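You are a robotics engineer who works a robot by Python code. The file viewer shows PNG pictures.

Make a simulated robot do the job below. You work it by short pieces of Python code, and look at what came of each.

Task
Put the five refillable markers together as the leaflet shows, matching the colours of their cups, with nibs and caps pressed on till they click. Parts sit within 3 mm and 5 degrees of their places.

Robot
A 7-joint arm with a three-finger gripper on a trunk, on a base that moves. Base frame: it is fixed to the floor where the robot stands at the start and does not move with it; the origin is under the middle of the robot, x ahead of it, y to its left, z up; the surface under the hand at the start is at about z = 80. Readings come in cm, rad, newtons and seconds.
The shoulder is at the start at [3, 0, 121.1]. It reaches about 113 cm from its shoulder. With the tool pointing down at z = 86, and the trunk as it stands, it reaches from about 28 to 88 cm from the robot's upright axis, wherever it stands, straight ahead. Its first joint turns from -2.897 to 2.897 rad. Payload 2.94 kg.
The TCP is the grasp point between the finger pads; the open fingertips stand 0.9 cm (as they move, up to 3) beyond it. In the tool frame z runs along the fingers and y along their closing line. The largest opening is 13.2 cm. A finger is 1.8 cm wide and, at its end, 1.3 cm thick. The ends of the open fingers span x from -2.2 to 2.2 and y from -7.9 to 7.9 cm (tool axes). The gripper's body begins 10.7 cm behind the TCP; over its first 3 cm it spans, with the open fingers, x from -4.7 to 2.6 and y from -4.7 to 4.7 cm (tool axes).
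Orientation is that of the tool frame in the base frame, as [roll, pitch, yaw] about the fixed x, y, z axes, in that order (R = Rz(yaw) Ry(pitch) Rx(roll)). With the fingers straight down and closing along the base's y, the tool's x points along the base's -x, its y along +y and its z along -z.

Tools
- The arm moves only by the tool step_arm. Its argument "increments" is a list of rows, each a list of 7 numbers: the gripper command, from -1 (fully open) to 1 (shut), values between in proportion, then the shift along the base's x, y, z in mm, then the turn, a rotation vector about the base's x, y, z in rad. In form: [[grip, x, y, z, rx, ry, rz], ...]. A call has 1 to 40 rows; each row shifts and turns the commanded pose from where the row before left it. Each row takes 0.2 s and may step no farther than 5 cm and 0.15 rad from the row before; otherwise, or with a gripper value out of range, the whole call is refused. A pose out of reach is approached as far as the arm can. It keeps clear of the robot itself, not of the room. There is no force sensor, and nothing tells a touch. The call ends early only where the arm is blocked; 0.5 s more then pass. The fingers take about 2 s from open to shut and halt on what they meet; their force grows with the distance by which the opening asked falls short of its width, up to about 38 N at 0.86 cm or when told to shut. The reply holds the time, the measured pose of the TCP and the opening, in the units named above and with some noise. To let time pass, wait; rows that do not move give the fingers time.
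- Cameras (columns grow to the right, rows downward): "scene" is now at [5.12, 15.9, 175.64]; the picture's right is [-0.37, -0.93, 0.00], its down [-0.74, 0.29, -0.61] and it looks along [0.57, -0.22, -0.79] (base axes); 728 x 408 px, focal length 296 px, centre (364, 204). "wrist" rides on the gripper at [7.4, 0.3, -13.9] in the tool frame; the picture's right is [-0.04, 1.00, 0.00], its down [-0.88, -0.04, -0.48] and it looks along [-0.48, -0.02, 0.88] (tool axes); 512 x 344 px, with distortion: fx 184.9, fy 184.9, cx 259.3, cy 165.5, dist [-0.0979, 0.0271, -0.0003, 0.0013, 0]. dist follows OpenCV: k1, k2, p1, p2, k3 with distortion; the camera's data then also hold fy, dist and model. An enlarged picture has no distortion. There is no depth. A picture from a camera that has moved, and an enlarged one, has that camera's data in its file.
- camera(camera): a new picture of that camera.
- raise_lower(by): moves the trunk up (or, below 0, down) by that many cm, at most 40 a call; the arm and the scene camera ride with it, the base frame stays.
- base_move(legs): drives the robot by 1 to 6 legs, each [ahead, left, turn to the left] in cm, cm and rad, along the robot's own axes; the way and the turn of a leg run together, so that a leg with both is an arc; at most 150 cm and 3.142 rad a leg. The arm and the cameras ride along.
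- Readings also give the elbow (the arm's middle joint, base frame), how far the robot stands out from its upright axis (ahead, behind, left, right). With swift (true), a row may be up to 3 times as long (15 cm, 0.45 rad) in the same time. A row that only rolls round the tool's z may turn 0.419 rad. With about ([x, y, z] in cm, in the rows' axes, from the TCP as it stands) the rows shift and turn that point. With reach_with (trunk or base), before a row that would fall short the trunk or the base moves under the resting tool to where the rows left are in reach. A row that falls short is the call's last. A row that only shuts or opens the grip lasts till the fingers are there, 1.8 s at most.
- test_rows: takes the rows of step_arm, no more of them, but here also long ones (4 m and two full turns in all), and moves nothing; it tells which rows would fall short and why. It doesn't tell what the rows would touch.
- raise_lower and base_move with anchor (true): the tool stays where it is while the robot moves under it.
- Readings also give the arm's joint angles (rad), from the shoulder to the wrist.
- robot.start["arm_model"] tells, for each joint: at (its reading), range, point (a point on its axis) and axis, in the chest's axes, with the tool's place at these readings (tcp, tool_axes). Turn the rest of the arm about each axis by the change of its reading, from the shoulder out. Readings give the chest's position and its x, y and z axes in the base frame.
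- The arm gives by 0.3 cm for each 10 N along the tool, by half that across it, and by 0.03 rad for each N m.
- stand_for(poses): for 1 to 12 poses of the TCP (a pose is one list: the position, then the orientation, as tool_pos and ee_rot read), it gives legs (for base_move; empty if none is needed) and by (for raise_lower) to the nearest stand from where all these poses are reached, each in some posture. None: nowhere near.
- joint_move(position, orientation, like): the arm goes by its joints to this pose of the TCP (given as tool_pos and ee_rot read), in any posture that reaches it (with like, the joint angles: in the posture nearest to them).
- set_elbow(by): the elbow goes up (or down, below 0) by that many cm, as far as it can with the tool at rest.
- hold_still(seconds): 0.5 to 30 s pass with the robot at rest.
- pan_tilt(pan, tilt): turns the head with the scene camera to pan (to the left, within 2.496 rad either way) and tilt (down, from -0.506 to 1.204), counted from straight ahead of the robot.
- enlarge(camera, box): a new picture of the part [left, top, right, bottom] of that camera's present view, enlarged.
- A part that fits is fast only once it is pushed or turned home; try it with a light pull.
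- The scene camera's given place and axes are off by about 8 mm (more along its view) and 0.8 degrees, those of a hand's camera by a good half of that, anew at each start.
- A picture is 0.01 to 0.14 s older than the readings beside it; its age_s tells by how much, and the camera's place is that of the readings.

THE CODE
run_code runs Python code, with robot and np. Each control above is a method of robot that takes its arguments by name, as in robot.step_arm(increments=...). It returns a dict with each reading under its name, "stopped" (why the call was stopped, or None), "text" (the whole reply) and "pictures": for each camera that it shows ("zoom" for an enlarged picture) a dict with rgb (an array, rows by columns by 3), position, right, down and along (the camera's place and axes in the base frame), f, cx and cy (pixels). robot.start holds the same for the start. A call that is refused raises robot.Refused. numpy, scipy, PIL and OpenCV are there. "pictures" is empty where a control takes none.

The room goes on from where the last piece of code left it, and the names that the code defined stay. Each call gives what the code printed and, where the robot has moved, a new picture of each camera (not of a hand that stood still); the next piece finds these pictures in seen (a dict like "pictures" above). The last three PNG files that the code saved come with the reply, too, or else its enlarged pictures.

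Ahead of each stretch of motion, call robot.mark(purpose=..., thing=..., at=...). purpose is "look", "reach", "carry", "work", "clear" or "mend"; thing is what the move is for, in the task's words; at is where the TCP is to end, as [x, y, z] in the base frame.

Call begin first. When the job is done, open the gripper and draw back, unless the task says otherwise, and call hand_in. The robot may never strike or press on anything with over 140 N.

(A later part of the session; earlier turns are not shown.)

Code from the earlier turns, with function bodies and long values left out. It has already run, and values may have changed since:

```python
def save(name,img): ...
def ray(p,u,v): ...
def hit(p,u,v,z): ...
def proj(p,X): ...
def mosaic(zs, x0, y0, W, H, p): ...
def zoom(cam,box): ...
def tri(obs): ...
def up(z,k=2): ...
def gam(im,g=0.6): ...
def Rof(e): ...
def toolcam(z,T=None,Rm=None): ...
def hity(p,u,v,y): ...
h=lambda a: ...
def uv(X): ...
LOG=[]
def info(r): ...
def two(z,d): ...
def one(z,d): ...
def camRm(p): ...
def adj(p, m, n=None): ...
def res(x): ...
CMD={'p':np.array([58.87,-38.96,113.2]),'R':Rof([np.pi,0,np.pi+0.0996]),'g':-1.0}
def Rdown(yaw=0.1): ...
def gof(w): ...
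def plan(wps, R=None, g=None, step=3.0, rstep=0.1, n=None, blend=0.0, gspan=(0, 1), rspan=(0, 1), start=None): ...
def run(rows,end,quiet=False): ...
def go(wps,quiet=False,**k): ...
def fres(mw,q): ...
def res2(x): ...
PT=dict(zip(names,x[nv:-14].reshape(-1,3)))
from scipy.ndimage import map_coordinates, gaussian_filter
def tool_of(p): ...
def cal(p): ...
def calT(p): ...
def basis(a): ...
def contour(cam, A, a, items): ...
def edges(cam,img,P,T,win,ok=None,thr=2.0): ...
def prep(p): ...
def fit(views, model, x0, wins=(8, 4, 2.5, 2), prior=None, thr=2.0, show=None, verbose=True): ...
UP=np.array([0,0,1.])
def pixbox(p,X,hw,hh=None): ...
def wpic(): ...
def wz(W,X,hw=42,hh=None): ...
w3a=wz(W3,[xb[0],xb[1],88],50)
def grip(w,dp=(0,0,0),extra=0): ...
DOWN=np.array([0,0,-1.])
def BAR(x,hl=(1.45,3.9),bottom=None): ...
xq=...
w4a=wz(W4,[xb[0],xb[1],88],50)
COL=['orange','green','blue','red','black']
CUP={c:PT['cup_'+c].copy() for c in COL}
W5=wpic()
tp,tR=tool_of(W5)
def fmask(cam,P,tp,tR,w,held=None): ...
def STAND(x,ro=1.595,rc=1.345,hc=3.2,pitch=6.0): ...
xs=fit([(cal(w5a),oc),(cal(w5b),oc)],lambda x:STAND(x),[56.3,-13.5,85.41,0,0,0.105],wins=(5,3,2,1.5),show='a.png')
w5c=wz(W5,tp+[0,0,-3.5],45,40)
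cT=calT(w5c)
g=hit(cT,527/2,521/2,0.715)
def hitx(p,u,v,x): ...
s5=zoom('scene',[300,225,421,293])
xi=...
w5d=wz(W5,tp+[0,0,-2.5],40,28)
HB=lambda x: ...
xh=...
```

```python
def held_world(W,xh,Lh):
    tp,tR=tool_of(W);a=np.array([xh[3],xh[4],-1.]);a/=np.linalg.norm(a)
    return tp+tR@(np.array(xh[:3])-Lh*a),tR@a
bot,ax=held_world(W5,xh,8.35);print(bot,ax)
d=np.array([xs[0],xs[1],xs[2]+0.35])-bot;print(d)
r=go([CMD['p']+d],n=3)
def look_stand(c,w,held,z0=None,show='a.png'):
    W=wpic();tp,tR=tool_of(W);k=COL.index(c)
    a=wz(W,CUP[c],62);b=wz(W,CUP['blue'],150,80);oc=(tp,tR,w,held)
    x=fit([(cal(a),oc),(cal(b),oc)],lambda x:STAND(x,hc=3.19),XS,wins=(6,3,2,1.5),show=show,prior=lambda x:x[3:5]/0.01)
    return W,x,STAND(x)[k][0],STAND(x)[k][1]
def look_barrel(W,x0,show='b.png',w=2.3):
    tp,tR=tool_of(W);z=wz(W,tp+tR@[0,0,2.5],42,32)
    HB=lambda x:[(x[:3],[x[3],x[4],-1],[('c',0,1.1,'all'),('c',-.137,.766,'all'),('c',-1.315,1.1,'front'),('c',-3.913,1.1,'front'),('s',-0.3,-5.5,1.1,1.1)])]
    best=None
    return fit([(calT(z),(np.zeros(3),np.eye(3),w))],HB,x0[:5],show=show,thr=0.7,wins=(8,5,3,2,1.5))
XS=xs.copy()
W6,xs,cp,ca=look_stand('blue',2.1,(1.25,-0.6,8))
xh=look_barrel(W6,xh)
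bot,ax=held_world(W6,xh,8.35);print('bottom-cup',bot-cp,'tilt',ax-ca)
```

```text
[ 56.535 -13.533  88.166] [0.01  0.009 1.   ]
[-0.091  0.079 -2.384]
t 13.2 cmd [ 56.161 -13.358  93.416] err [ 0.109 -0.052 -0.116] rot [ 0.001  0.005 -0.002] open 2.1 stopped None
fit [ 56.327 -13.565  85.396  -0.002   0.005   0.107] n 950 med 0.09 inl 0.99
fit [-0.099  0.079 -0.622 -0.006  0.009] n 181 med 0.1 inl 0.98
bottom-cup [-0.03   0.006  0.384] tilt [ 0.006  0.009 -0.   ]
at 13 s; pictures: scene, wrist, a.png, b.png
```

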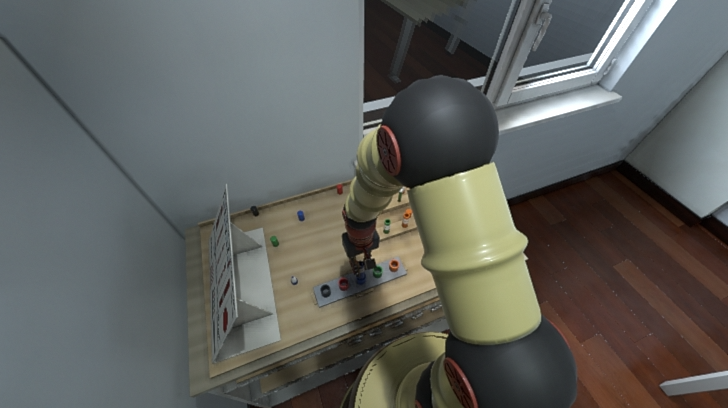

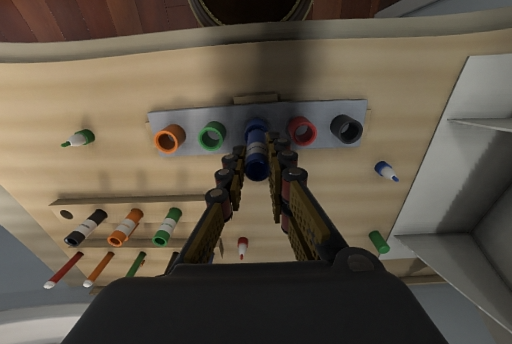

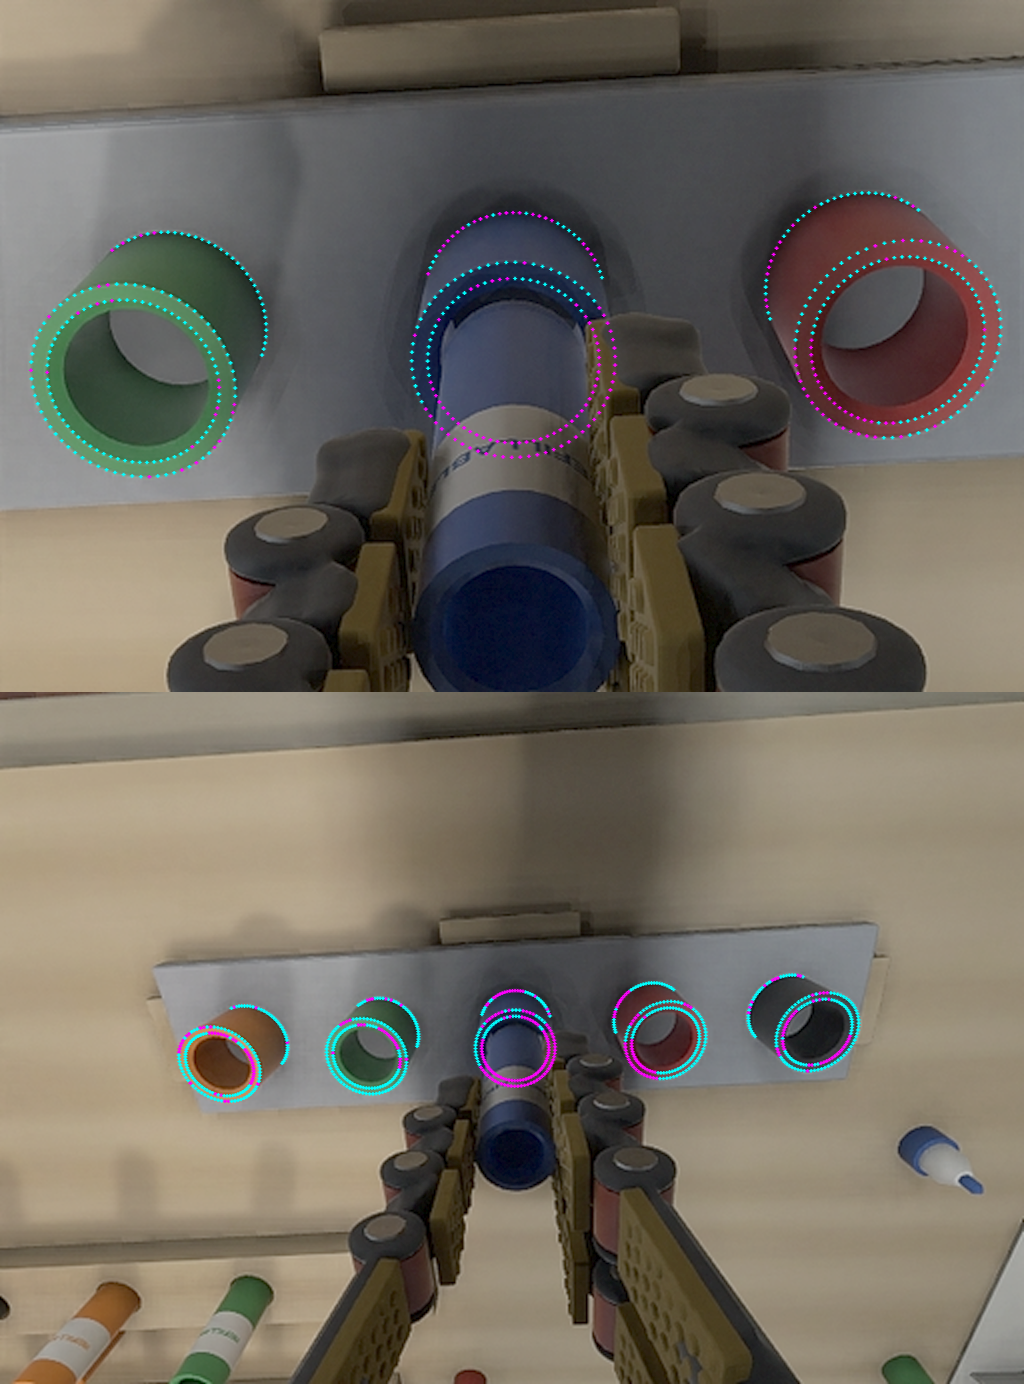

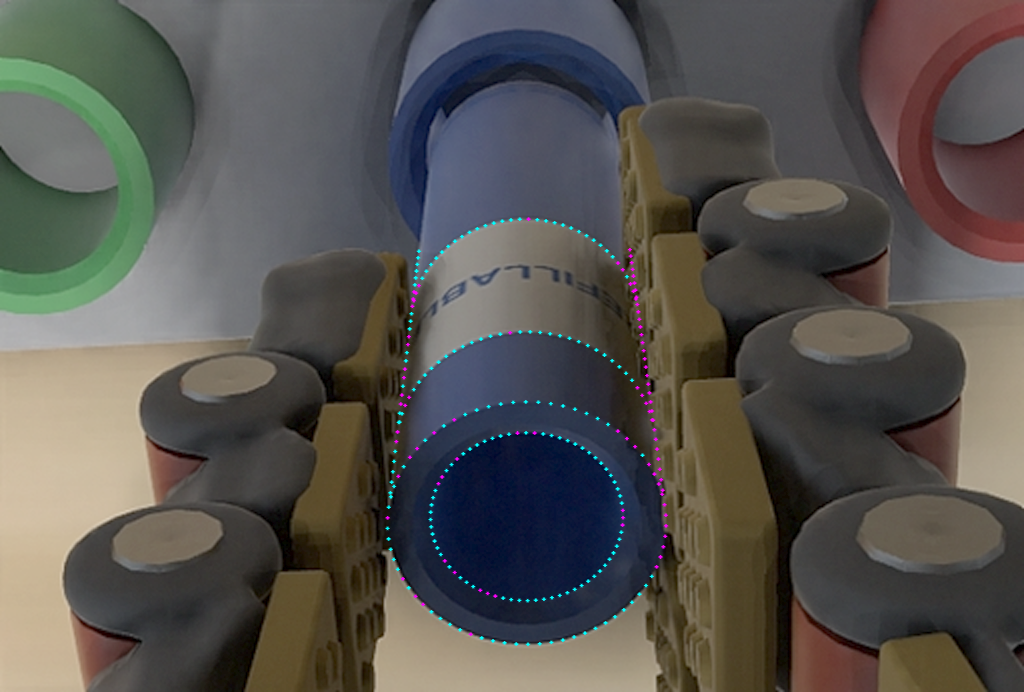

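```python
d=cp+[0,0,-3.17]-bot;d[:2]-=0.5*3.2*(ax-ca)[:2]
r=go([CMD['p']+d],n=4)
W7,xs,cp,ca=look_stand('blue',2.1,(1.25,-0.6,8),show=None)
xh=look_barrel(W7,xh)
bot,ax=held_world(W7,xh,8.35);print('bottom-cup',bot-cp,'tilt',ax-ca)
```

```text
t 14.3 cmd [ 56.181 -13.379  89.862] err [ 0.149 -0.121  0.068] rot [-0.001  0.007 -0.001] open 2.1 stopped None
fit [ 56.336 -13.523  85.447  -0.001   0.004   0.107] n 752 med 0.13 inl 0.98
fit [-0.097  0.077 -0.63  -0.007  0.009] n 173 med 0.11 inl 0.98
bottom-cup [-0.033 -0.09  -3.052] tilt [ 0.007  0.009 -0.   ]
at 14 s; pictures: scene, wrist, b.png
```

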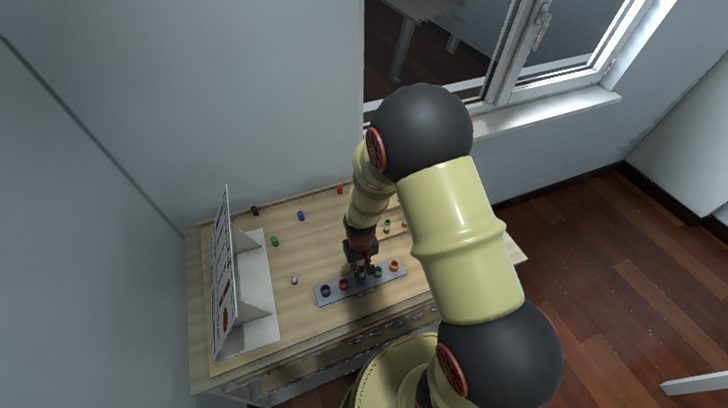

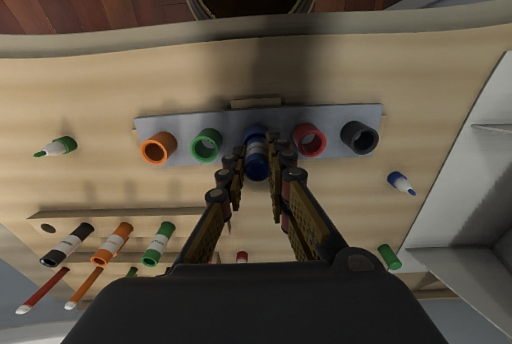

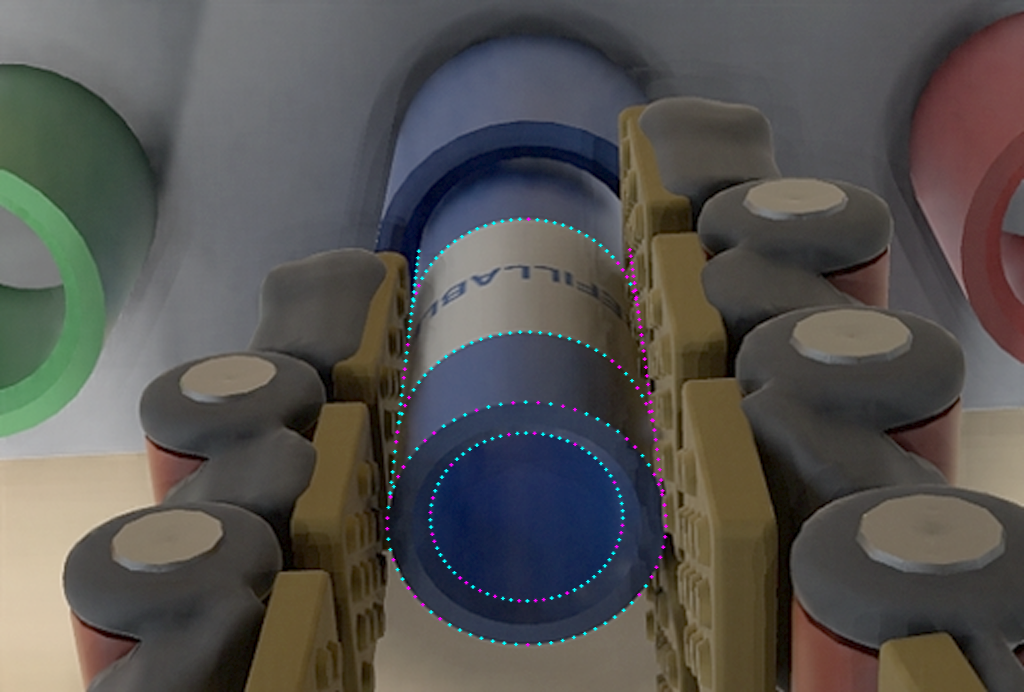

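```python
robot.mark(purpose='clear',thing='blue barrel',at=[56.2,-13.4,96])
r=grip(4.2)
W8,xs,cp,ca=look_stand('blue',r['opening'],(1.25,-0.6,8),show=None)
xh=look_barrel(W8,xh,w=r['opening'])
top,ax=held_world(W8,xh,0);print('top-cup',top-cp,'tilt',ax-ca)
BARREL={c:PT['b_'+c]+[0.05,0,0] for c in COL}
b=BARREL['red'];p=CMD['p'].copy()
robot.mark(purpose='reach',thing='red barrel',at=[b[0],b[1],90.2])
r=go([p+[0,0,7.5],[b[0]-.1,b[1]+.1,97.3],[b[0]-.1,b[1]+.1,94.0]],blend=2.5,step=3.5)
def find_barrel(b,w,show='a.png'):
    W=wpic();tp,tR=tool_of(W);z=wz(W,b+[0,0,-1.5],42,30)
    M=lambda x:[(x[:3],[x[3],x[4],1],[('c',0,1.1,'all'),('c',-.137,.766,'all'),('c',-1.315,1.1,'front'),('c',-3.913,1.1,'front'),('s',-0.3,-5.5,1.1,1.1)])]
    x0=fit([(cal(z),(tp,tR,w))],lambda x:[([x[0],x[1],b[2]],UP,[('c',0,1.1,'all'),('c',-.137,.766,'all'),('c',-1.315,1.1,'front'),('c',-3.913,1.1,'front')])],b[:2],wins=(20,12,6),verbose=False,thr=1)
    x=fit([(cal(z),(tp,tR,w))],M,[x0[0],x0[1],b[2],0,0],show=show,thr=1,wins=(6,3,2,1.5))
    print('in tool',tR.T@(x[:3]-tp));return W,x,tp,tR
W,xb,tp,tR=find_barrel(b,4.2)
```

```text
t 16.4 cmd [ 56.181 -13.379  89.862] err [ 0.299 -0.281  0.018] rot [-0.003 -0.002 -0.001] open 4.19 stopped None
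fit [ 56.476 -13.342  85.37   -0.004   0.08    0.109] n 427 med 0.33 inl 0.91
fit [-0.109  0.005 -0.75  -0.008 -0.003] n 221 med 0.11 inl 0.99
top-cup [-0.207 -0.069  5.34 ] tilt [-0.075 -0.003  0.003]
t 18.6 cmd [ 70.983 -19.88   94.   ] err [ 0.077 -0.12  -0.04 ] rot [-0.001  0.003  0.001] open 4.19 stopped None
fit [ 71.159 -20.034  89.616   0.005   0.003] n 225 med 0.09 inl 1.0
in tool [-0.107  0.069  4.62 ]
at 19 s; pictures: scene, wrist, b.png, a.png
```

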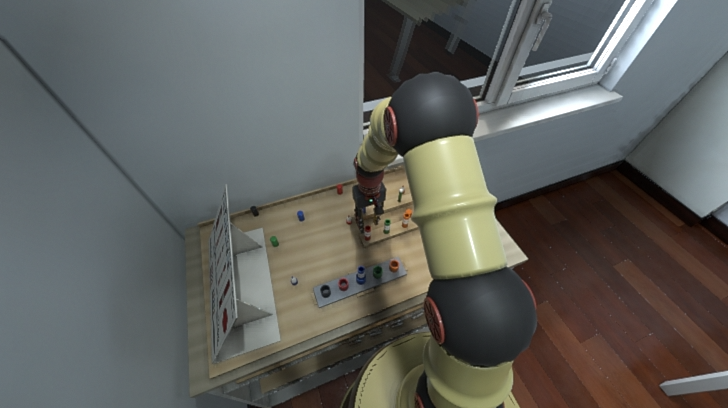

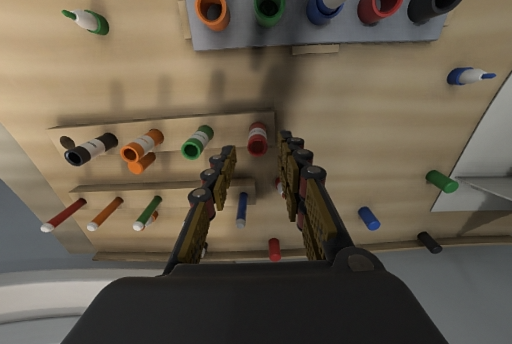

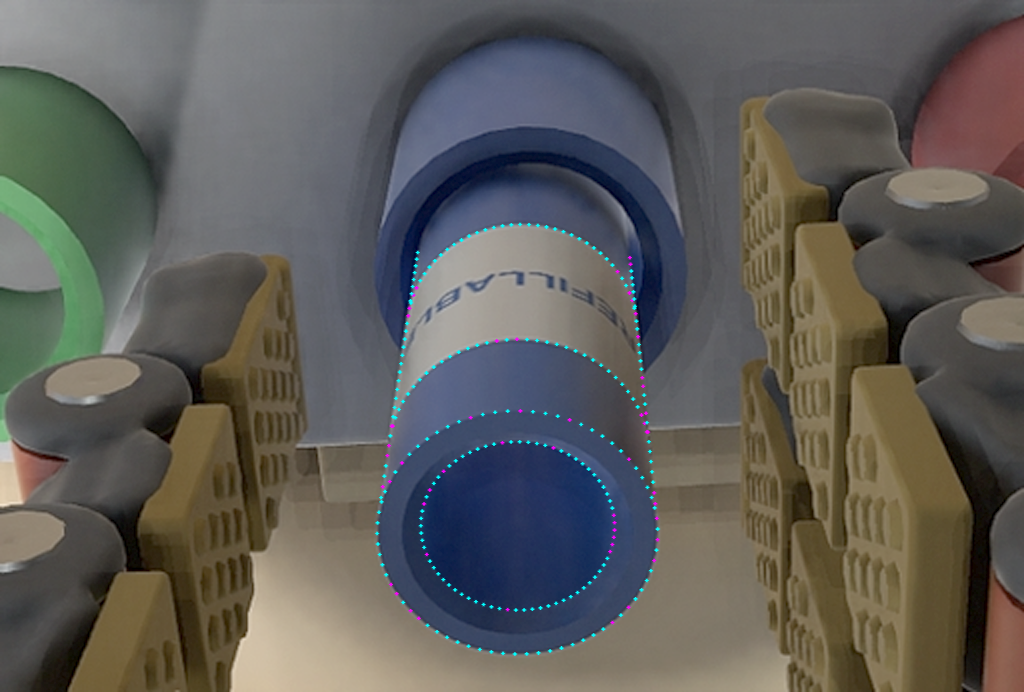

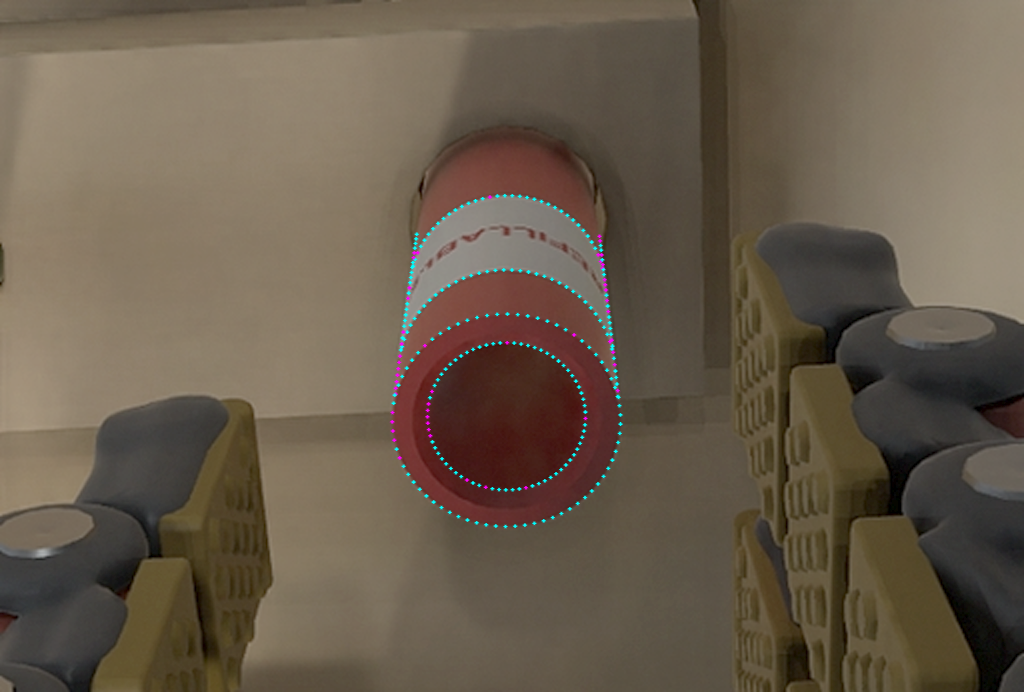

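```python
LB=8.5
def look_stand(c,w,held,show='a.png'):
    W=wpic();tp,tR=tool_of(W);k=COL.index(c)
    a=wz(W,CUP[c],62);b=wz(W,CUP['blue'],150,80);oc=(tp,tR,w,held)
    M0=lambda x:[(A,aa,[it[0],it[2]]) for A,aa,it in STAND(np.r_[x,0,0.003,0.107],hc=3.19)]
    x=fit([(cal(b),oc)],M0,[56.38,-13.5,85.42],wins=(8,5,3),verbose=False,prior=lambda x:(x-[56.38,-13.5,85.42])/0.1)
    x=fit([(cal(a),oc),(cal(b),oc)],lambda x:STAND(x,hc=3.19),np.r_[x,0,0.003,0.107],wins=(3,2,1.5),show=show,prior=lambda x:(x[3:5]-[0,0.002])/0.001)
    return W,x,STAND(x)[k][0],STAND(x)[k][1]
d=np.array([xb[0],xb[1],xb[2]+0.8])-tp
r=go([CMD['p']+[d[0],d[1],-1.2],CMD['p']+d],blend=1,step=2)
r=grip(1.85)
W=wpic();xh=look_barrel(W,[0,0.03,0.8,0,0])
```

```text
t 19.8 cmd [ 71.072 -19.809  90.179] err [ 0.098 -0.141  0.051] rot [-0.001  0.002  0.001] open 4.19 stopped None
t 20.7 cmd [ 71.072 -19.809  90.179] err [ 0.068 -0.181  0.101] rot [-0.003  0.003  0.001] open 2.12 stopped None
fit [ 0.048  0.032  0.818 -0.004 -0.005] n 189 med 0.1 inl 0.98
at 21 s; pictures: scene, wrist, b.png
```

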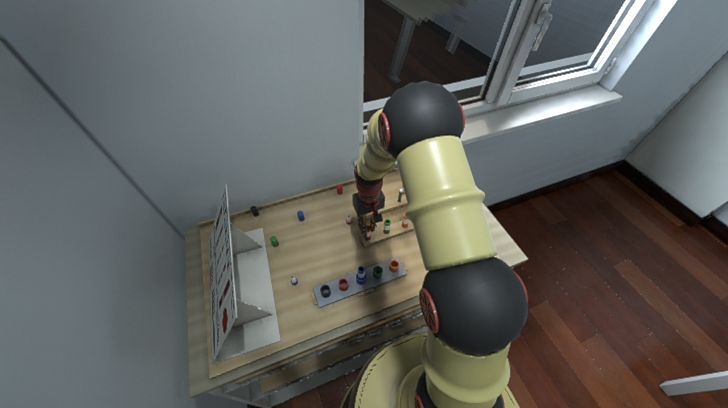

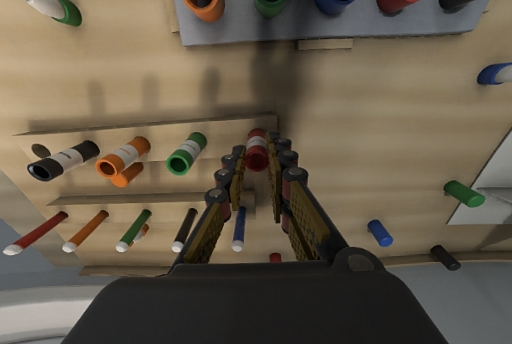

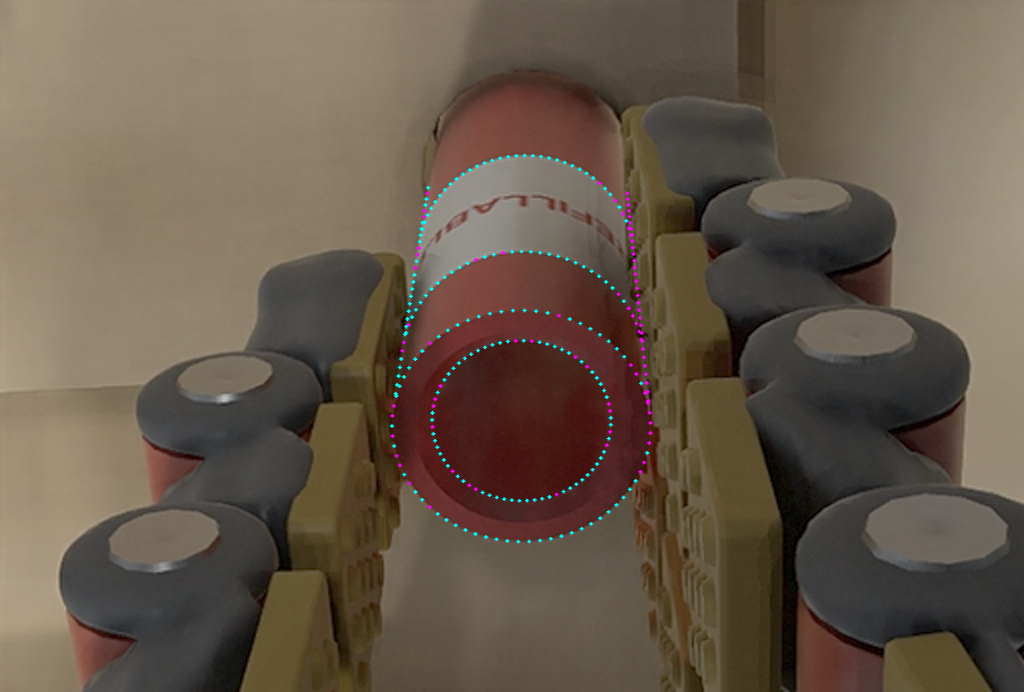

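```python
ROW=np.array([-np.sin(.107),np.cos(.107),0])
CUP={c:np.array([56.38,-13.5,85.42])+6*(k-2)*ROW for k,c in enumerate(COL)}
CC={c:CUP[c]+[-0.19,0.13,0] for c in COL}   # commanded xy that puts the tool over each cup
def find_held_barrel(W,show='b.png'):
    tp,tR=tool_of(W);z=wz(W,tp+tR@[0,0,2.5],42,32);v=[(calT(z),(np.zeros(3),np.eye(3),2.3))]
    IT=[('c',0,1.1,'all'),('c',-.137,.766,'all'),('c',-1.315,1.1,'front'),('c',-3.913,1.1,'front'),('s',-0.3,-5.5,1.1,1.1)]
    z0=scan(v[0],lambda t:[([0,0.04,t],DOWN,IT[:4])],np.arange(-1.5,1.6,0.04))
    return fit(v,lambda x:[(x[:3],[x[3],x[4],-1],IT)],[0,0.04,z0,0,0],show=show,thr=0.7,wins=(8,5,3,2,1.5))
def scan(view,model,vals,sig=2.0):
    c,oc=view;im=gaussian_filter(255*(c['rgb']/255.)**0.6,(sig,sig,0));sc=[]
    for t in vals:
        L=[contour(c,*m) for m in model(t)];P=np.vstack([l[0] for l in L]);T=np.vstack([l[1] for l in L])
        U=proj(c,P);V=proj(c,P+1e-3*T)-U;V/=np.linalg.norm(V,axis=1)[:,None];Nn=np.c_[-V[:,1],V[:,0]]
        f=lambda G:np.stack([map_coordinates(im[...,k],[G[:,1]-.5,G[:,0]-.5],order=1,mode='nearest') for k in range(3)],-1)
        g=np.linalg.norm(f(U+Nn)-f(U-Nn),axis=1)
        if oc is not None: g=g*fmask(c,P,*oc)
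        sc.append(np.sqrt(g).mean())
    return vals[int(np.argmax(sc))]
def barrel_over_cup(c):
    global xh,bot,ax,cp,ca
    W,xs,cp,ca=look_stand(c,2.1,(1.25,-0.6,9.4))
    xh=find_held_barrel(W);bot,ax=held_world(W,xh,LB);print('bottom-cup',bot-cp,'tilt',ax-ca)
c=CC['red'];p=CMD['p'].copy()
robot.mark(purpose='carry',thing='red barrel',at=[c[0],c[1],91.5])
r=go([p+[0,0,7],[c[0]+5,c[1]-1,97.3],[c[0],c[1],97.3],[c[0],c[1],95.6]],blend=2.5,step=3.5)
barrel_over_cup('red')
```

```text
t 23.1 cmd [55.549 -7.404 95.6  ] err [-0.079 -0.126  0.04 ] rot [-0.004  0.004  0.001] open 2.12 stopped None
fit [ 56.282 -13.501  85.303  -0.      0.002   0.108] n 925 med 0.11 inl 0.99
fit [ 0.045  0.032  0.822 -0.004 -0.005] n 194 med 0.1 inl 0.98
bottom-cup [-0.235  0.011  0.96 ] tilt [ 0.004 -0.001 -0.   ]
at 23 s; pictures: scene, wrist, a.png, b.png
```

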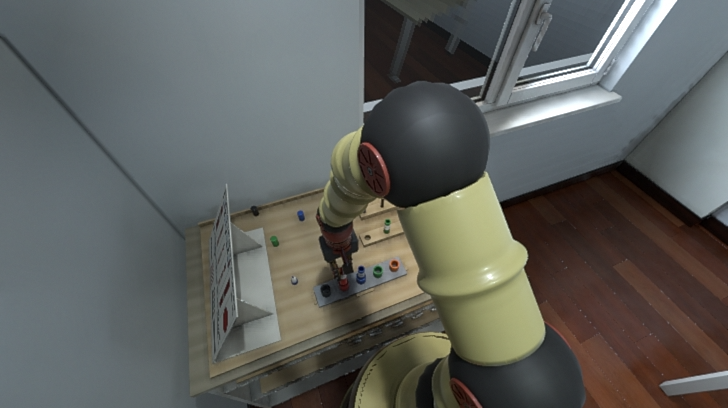

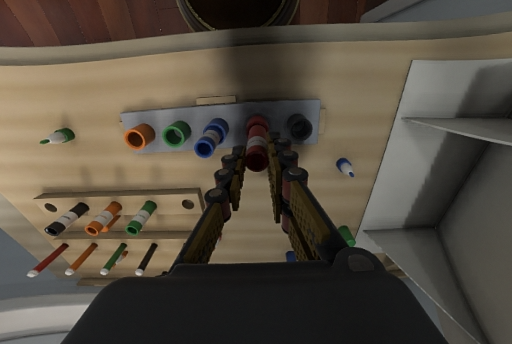

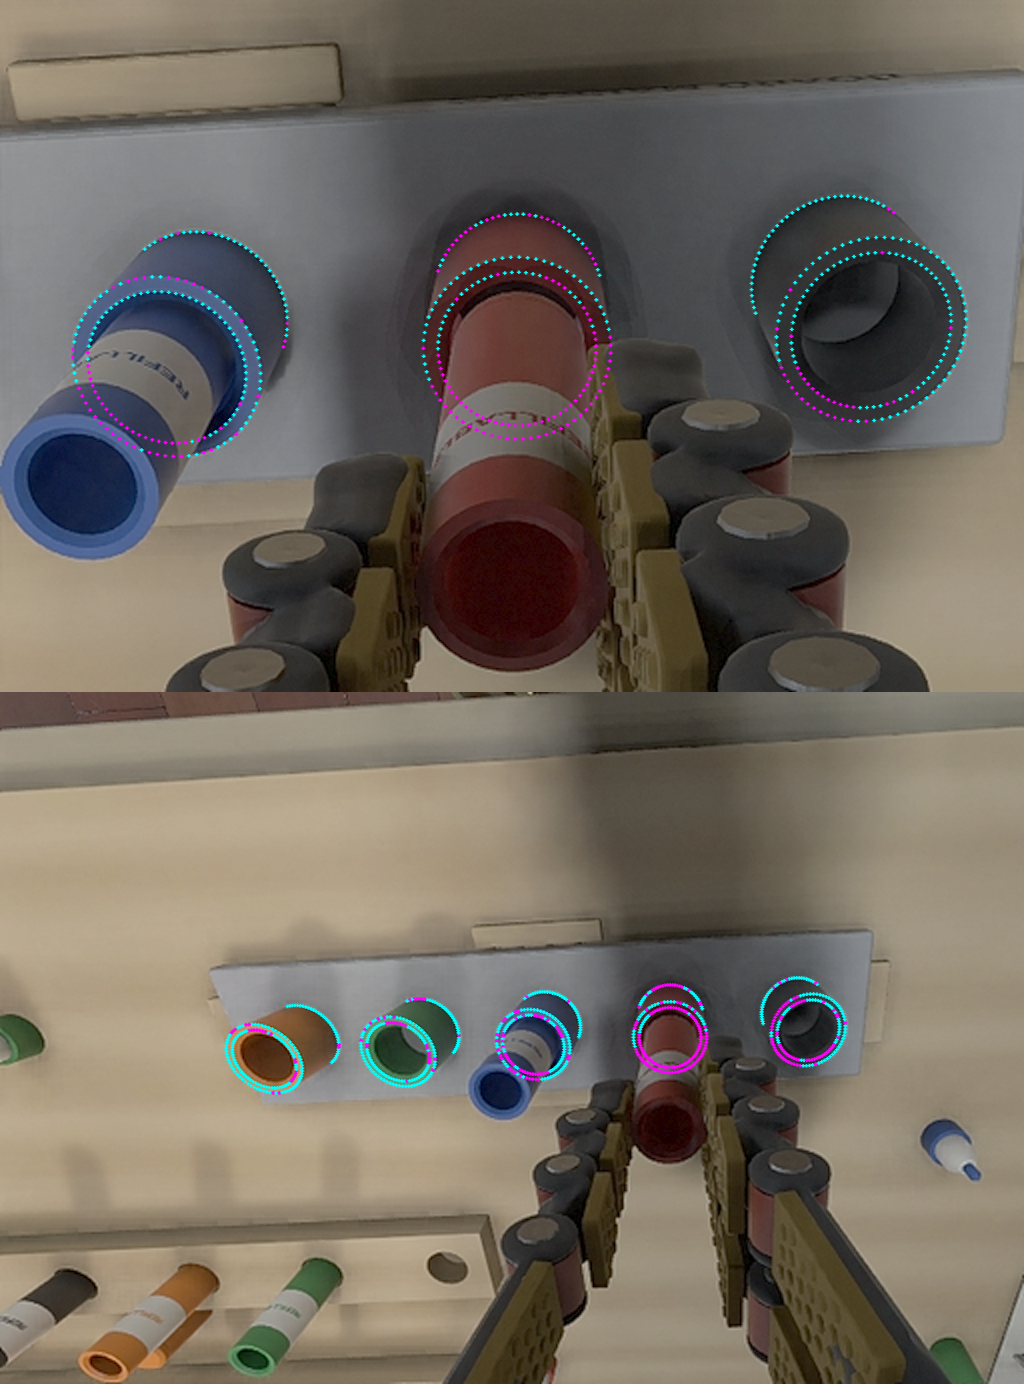

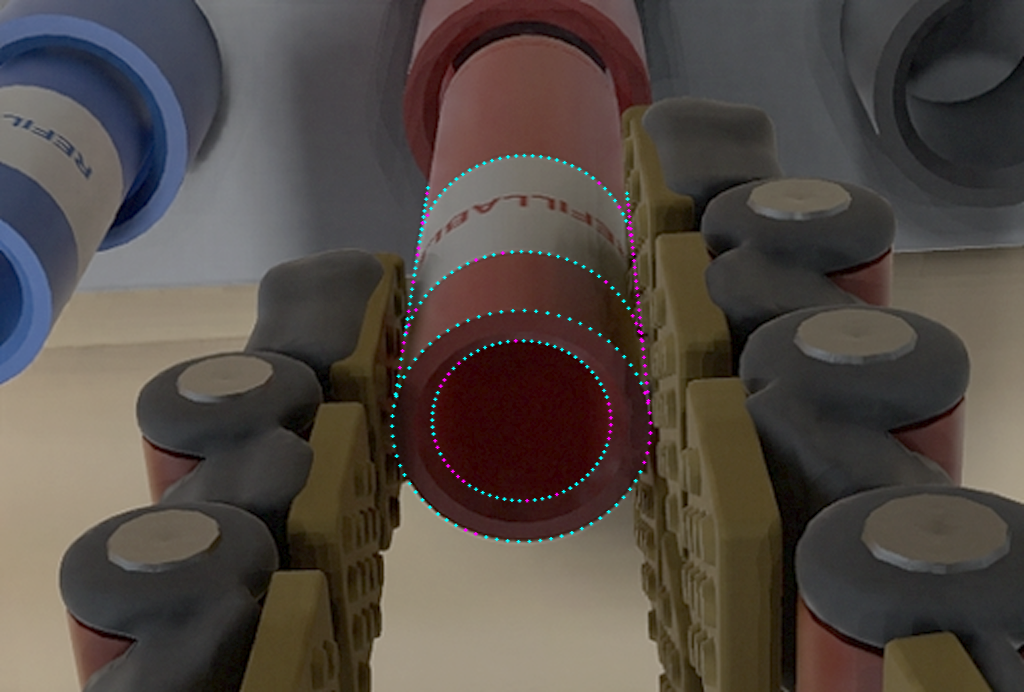

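```python
def insert_barrel(c):
    d=cp+[0,0,-3.17]-bot;p=CMD['p'].copy()
    h1=max(0.0,(bot-cp)[2]-0.35)
    rows,e=plan([p+[d[0],d[1],-h1]],n=2);rows2,e=plan([p+d],n=4,start=e)
    run(rows+rows2,e)
    W,xs,cp2,ca2=look_stand(c,2.1,(1.25,-0.6,9.4),show=None)
    xh2=find_held_barrel(W);b2,a2=held_world(W,xh2,LB);print('bottom-cup',b2-cp2,'tilt',a2-ca2)
    return (b2-cp2)[2]<-2.95
def to_barrel(prev,c):
    global W,xb,tp,tR
    robot.mark(purpose='clear',thing=prev+' barrel',at=list(CMD['p']+[0,0,5]))
    r=run([[gof(4.2),0,0,0,0,0,0]],{'g':gof(4.2)})
    b=BARREL[c];p=CMD['p'].copy()
    robot.mark(purpose='reach',thing=c+' barrel',at=[b[0],b[1],90.3])
    r=go([[p[0],p[1],97.5],[b[0]-.1,b[1]+.1,97.0],[b[0]-.1,b[1]+.1,94.0]],blend=2.5,step=3.5)
    W,xb,tp,tR=find_barrel(b+[0,0,.07],4.2)
if insert_barrel('red'): to_barrel('red','green')
```

```text
t 24.7 cmd [55.785 -7.416 91.47 ] err [ 0.175 -0.194  0.07 ] rot [-0.002  0.004  0.001] open 2.12 stopped None
fit [ 56.263 -13.446  85.383  -0.002   0.004   0.108] n 834 med 0.1 inl 0.99
fit [ 0.05   0.029  0.823 -0.    -0.005] n 168 med 0.1 inl 0.99
bottom-cup [ 0.019 -0.036 -3.169] tilt [ 0.002 -0.004 -0.   ]
t 25.9 cmd [55.785 -7.416 91.47 ] err [ 0.205 -0.224  0.11 ] rot [-0.004  0.006  0.001] open 4.17 stopped None
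t 29.5 cmd [ 71.774 -27.304  94.   ] err [ 0.096 -0.116 -0.03 ] rot [-0.001  0.002  0.001] open 4.17 stopped None
fit [ 71.87  -27.477  89.462   0.008   0.001] n 225 med 0.08 inl 1.0
in tool [-0.077  0.079  4.562]
at 30 s; pictures: scene, wrist, b.png, a.png
```

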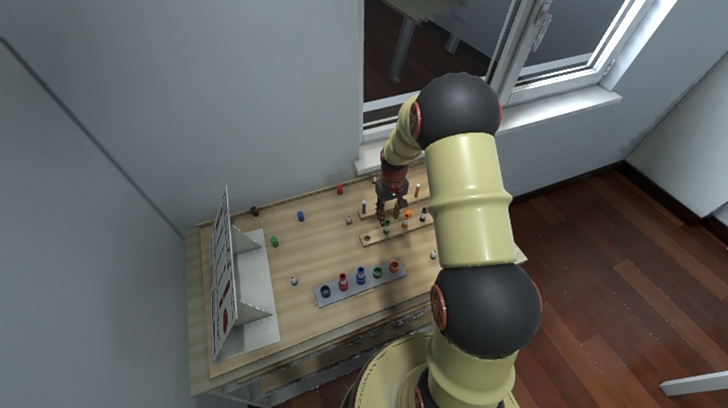

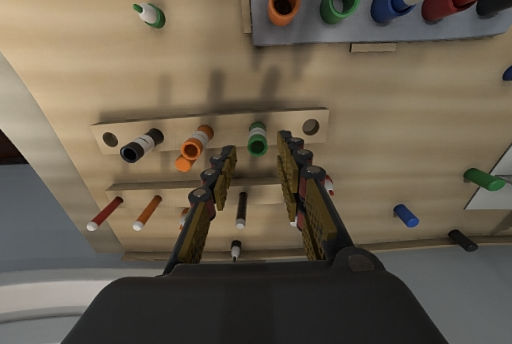

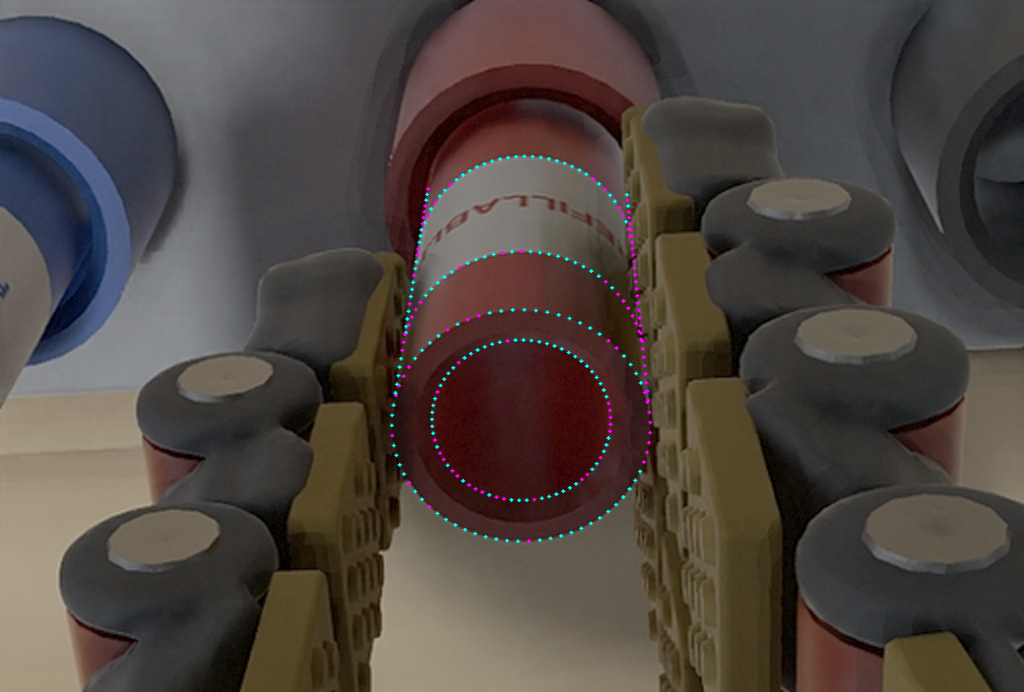

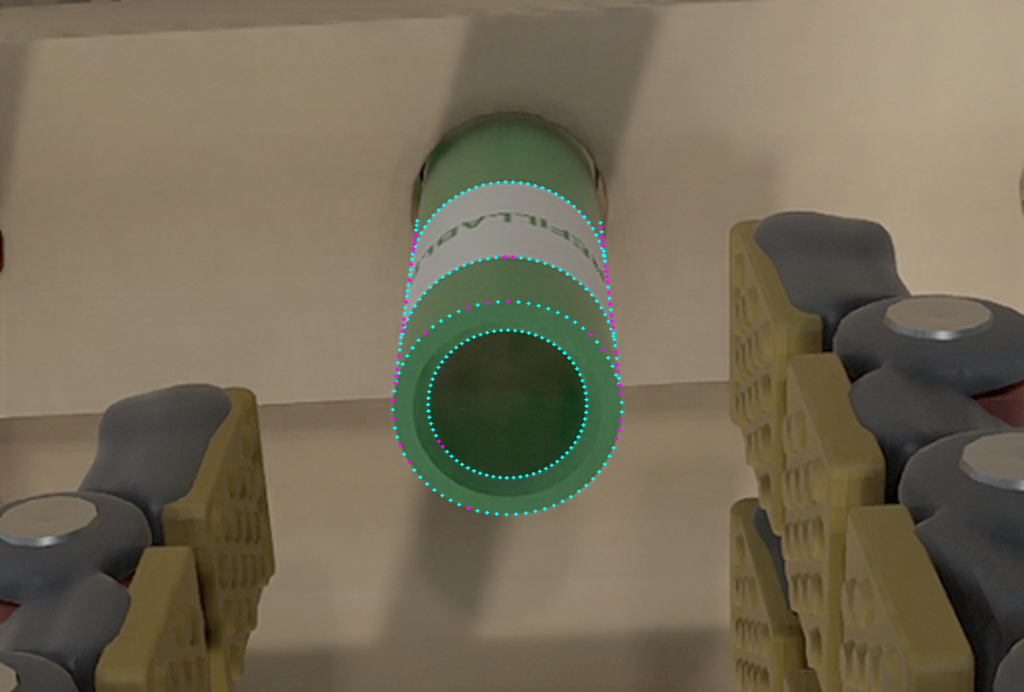

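```python
def take_barrel(col,via=None):
    d=np.array([xb[0]+0.03,xb[1],xb[2]+0.8])-tp
    go([CMD['p']+[d[0],d[1],-1.2],CMD['p']+d],blend=1,step=2)
    r=grip(1.85)
    xh=find_held_barrel(wpic(),show=None)
    assert 1.95<r['opening']<2.3 and abs(xh[0])<0.25 and abs(xh[3])<0.04
    c=CC[col]+[0.12,0,0];p=CMD['p'].copy()
    robot.mark(purpose='carry',thing=col+' barrel',at=[c[0],c[1],91.5])
    go([p+[0,0,7]]+(via or [])+[[c[0],c[1],97.3],[c[0],c[1],95.6]],blend=2.5,step=3.5)
    barrel_over_cup(col)
take_barrel('green')
```

```text
t 30.5 cmd [ 71.86  -27.218  90.238] err [ 0.12  -0.132 -0.068] rot [-0.001  0.002  0.001] open 4.17 stopped None
t 31.9 cmd [ 71.86  -27.218  90.238] err [0.1   0.008 0.112] rot [-0.001  0.004  0.001] open 2.11 stopped None
fit [ 0.007  0.059  0.816 -0.004  0.007] n 206 med 0.08 inl 0.98
t 34.8 cmd [ 56.951 -19.336  95.6  ] err [ 0.109 -0.244 -0.03 ] rot [-0.001  0.004  0.001] open 1.82 stopped None
fit [ 56.364 -13.375  85.388   0.001   0.003   0.107] n 915 med 0.1 inl 0.99
fit [0.238 0.035 0.083 0.035 0.003] n 90 med 0.38 inl 0.9
bottom-cup [ 0.129 -0.105  1.709] tilt [-0.036 -0.    -0.001]
at 35 s; pictures: scene, wrist, a.png, b.png
```

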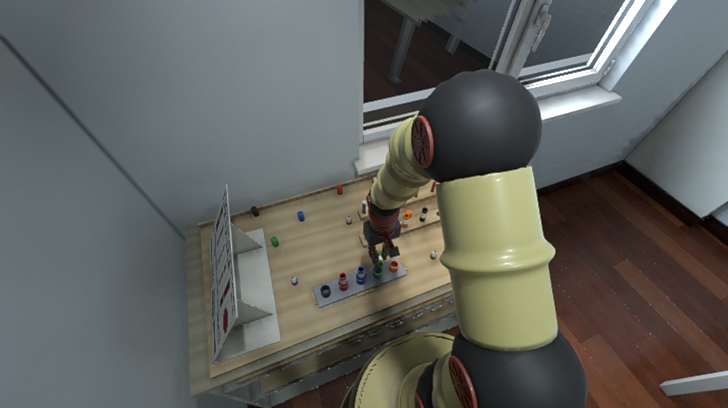

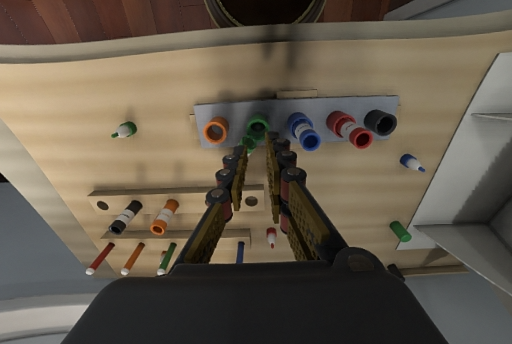

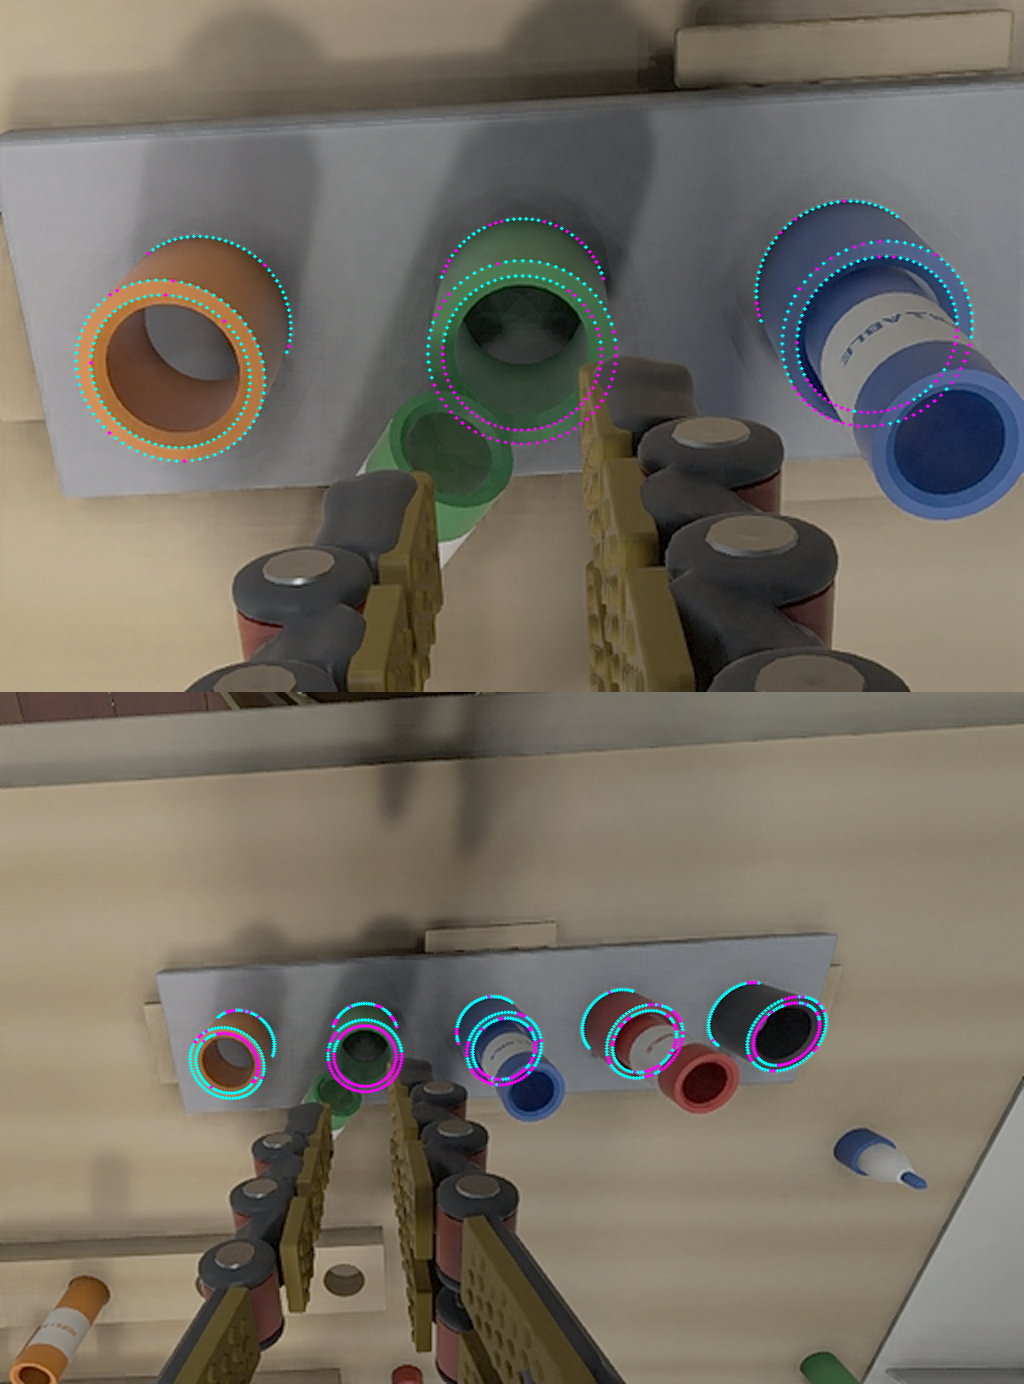

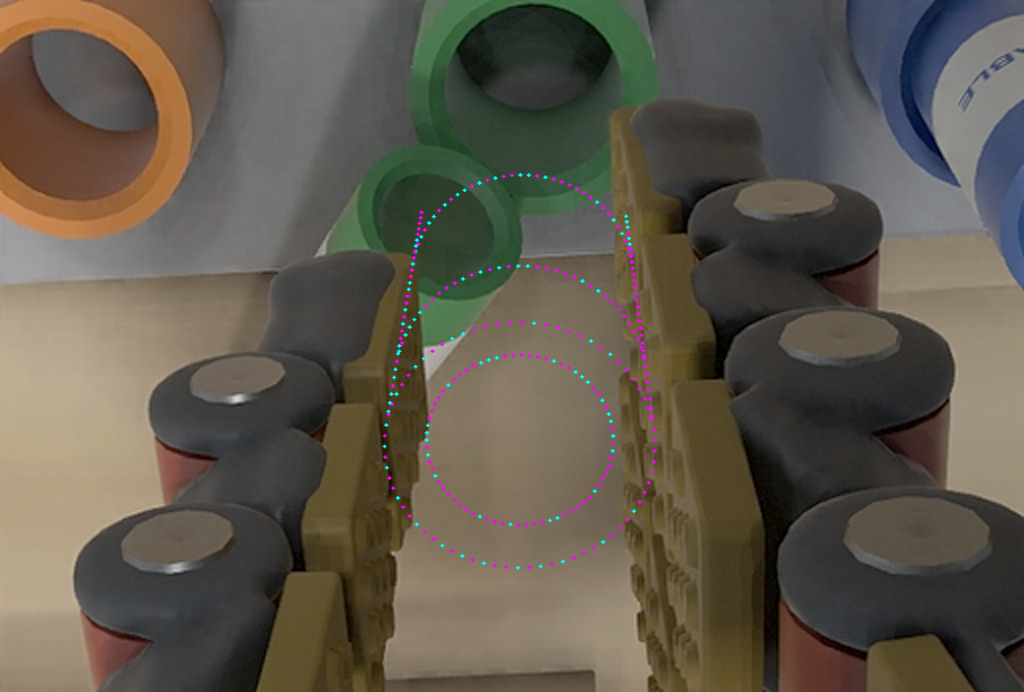

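```python
S9=seen['scene'];s9=zoom('scene',[325,225,446,293]);save('a.png',gam(up(s9),.7))
W9=wpic();w9=zoom('wrist',[200,105,310,200]);save('b.png',gam(up(w9),.7))
print(LOG[-1]['text'])
```

```text
time: 34.8
tool_pos: [57.06, -19.58, 95.57]
ee_rot: [-3.141, -0.004, -3.041]
opening: 1.82
joint angles: [0.127, 0.045, 0.656, 1.997, 0.0, 0.443, -0.127]
elbow: [35.32, -19.02, 157.99]
joints allow a turn about the tool's z of: [3.142, -2.793]
trunk travel left (down, up): [-27.5, 26.5]
robot x, y, heading: [13.54, -18.84, 0.099]
stands out: [48.8, 29.6, 27.5, 27.1]
chest position: [14.07, -18.56, 121.35]
chest axes: [[0.9951, 0.0991, -0.0036], [-0.0991, 0.9951, -0.0005], [0.0035, 0.0009, 1.0]]
head pan, tilt: [-0.375, 0.909]
at 35 s; pictures: a.png, b.png
```

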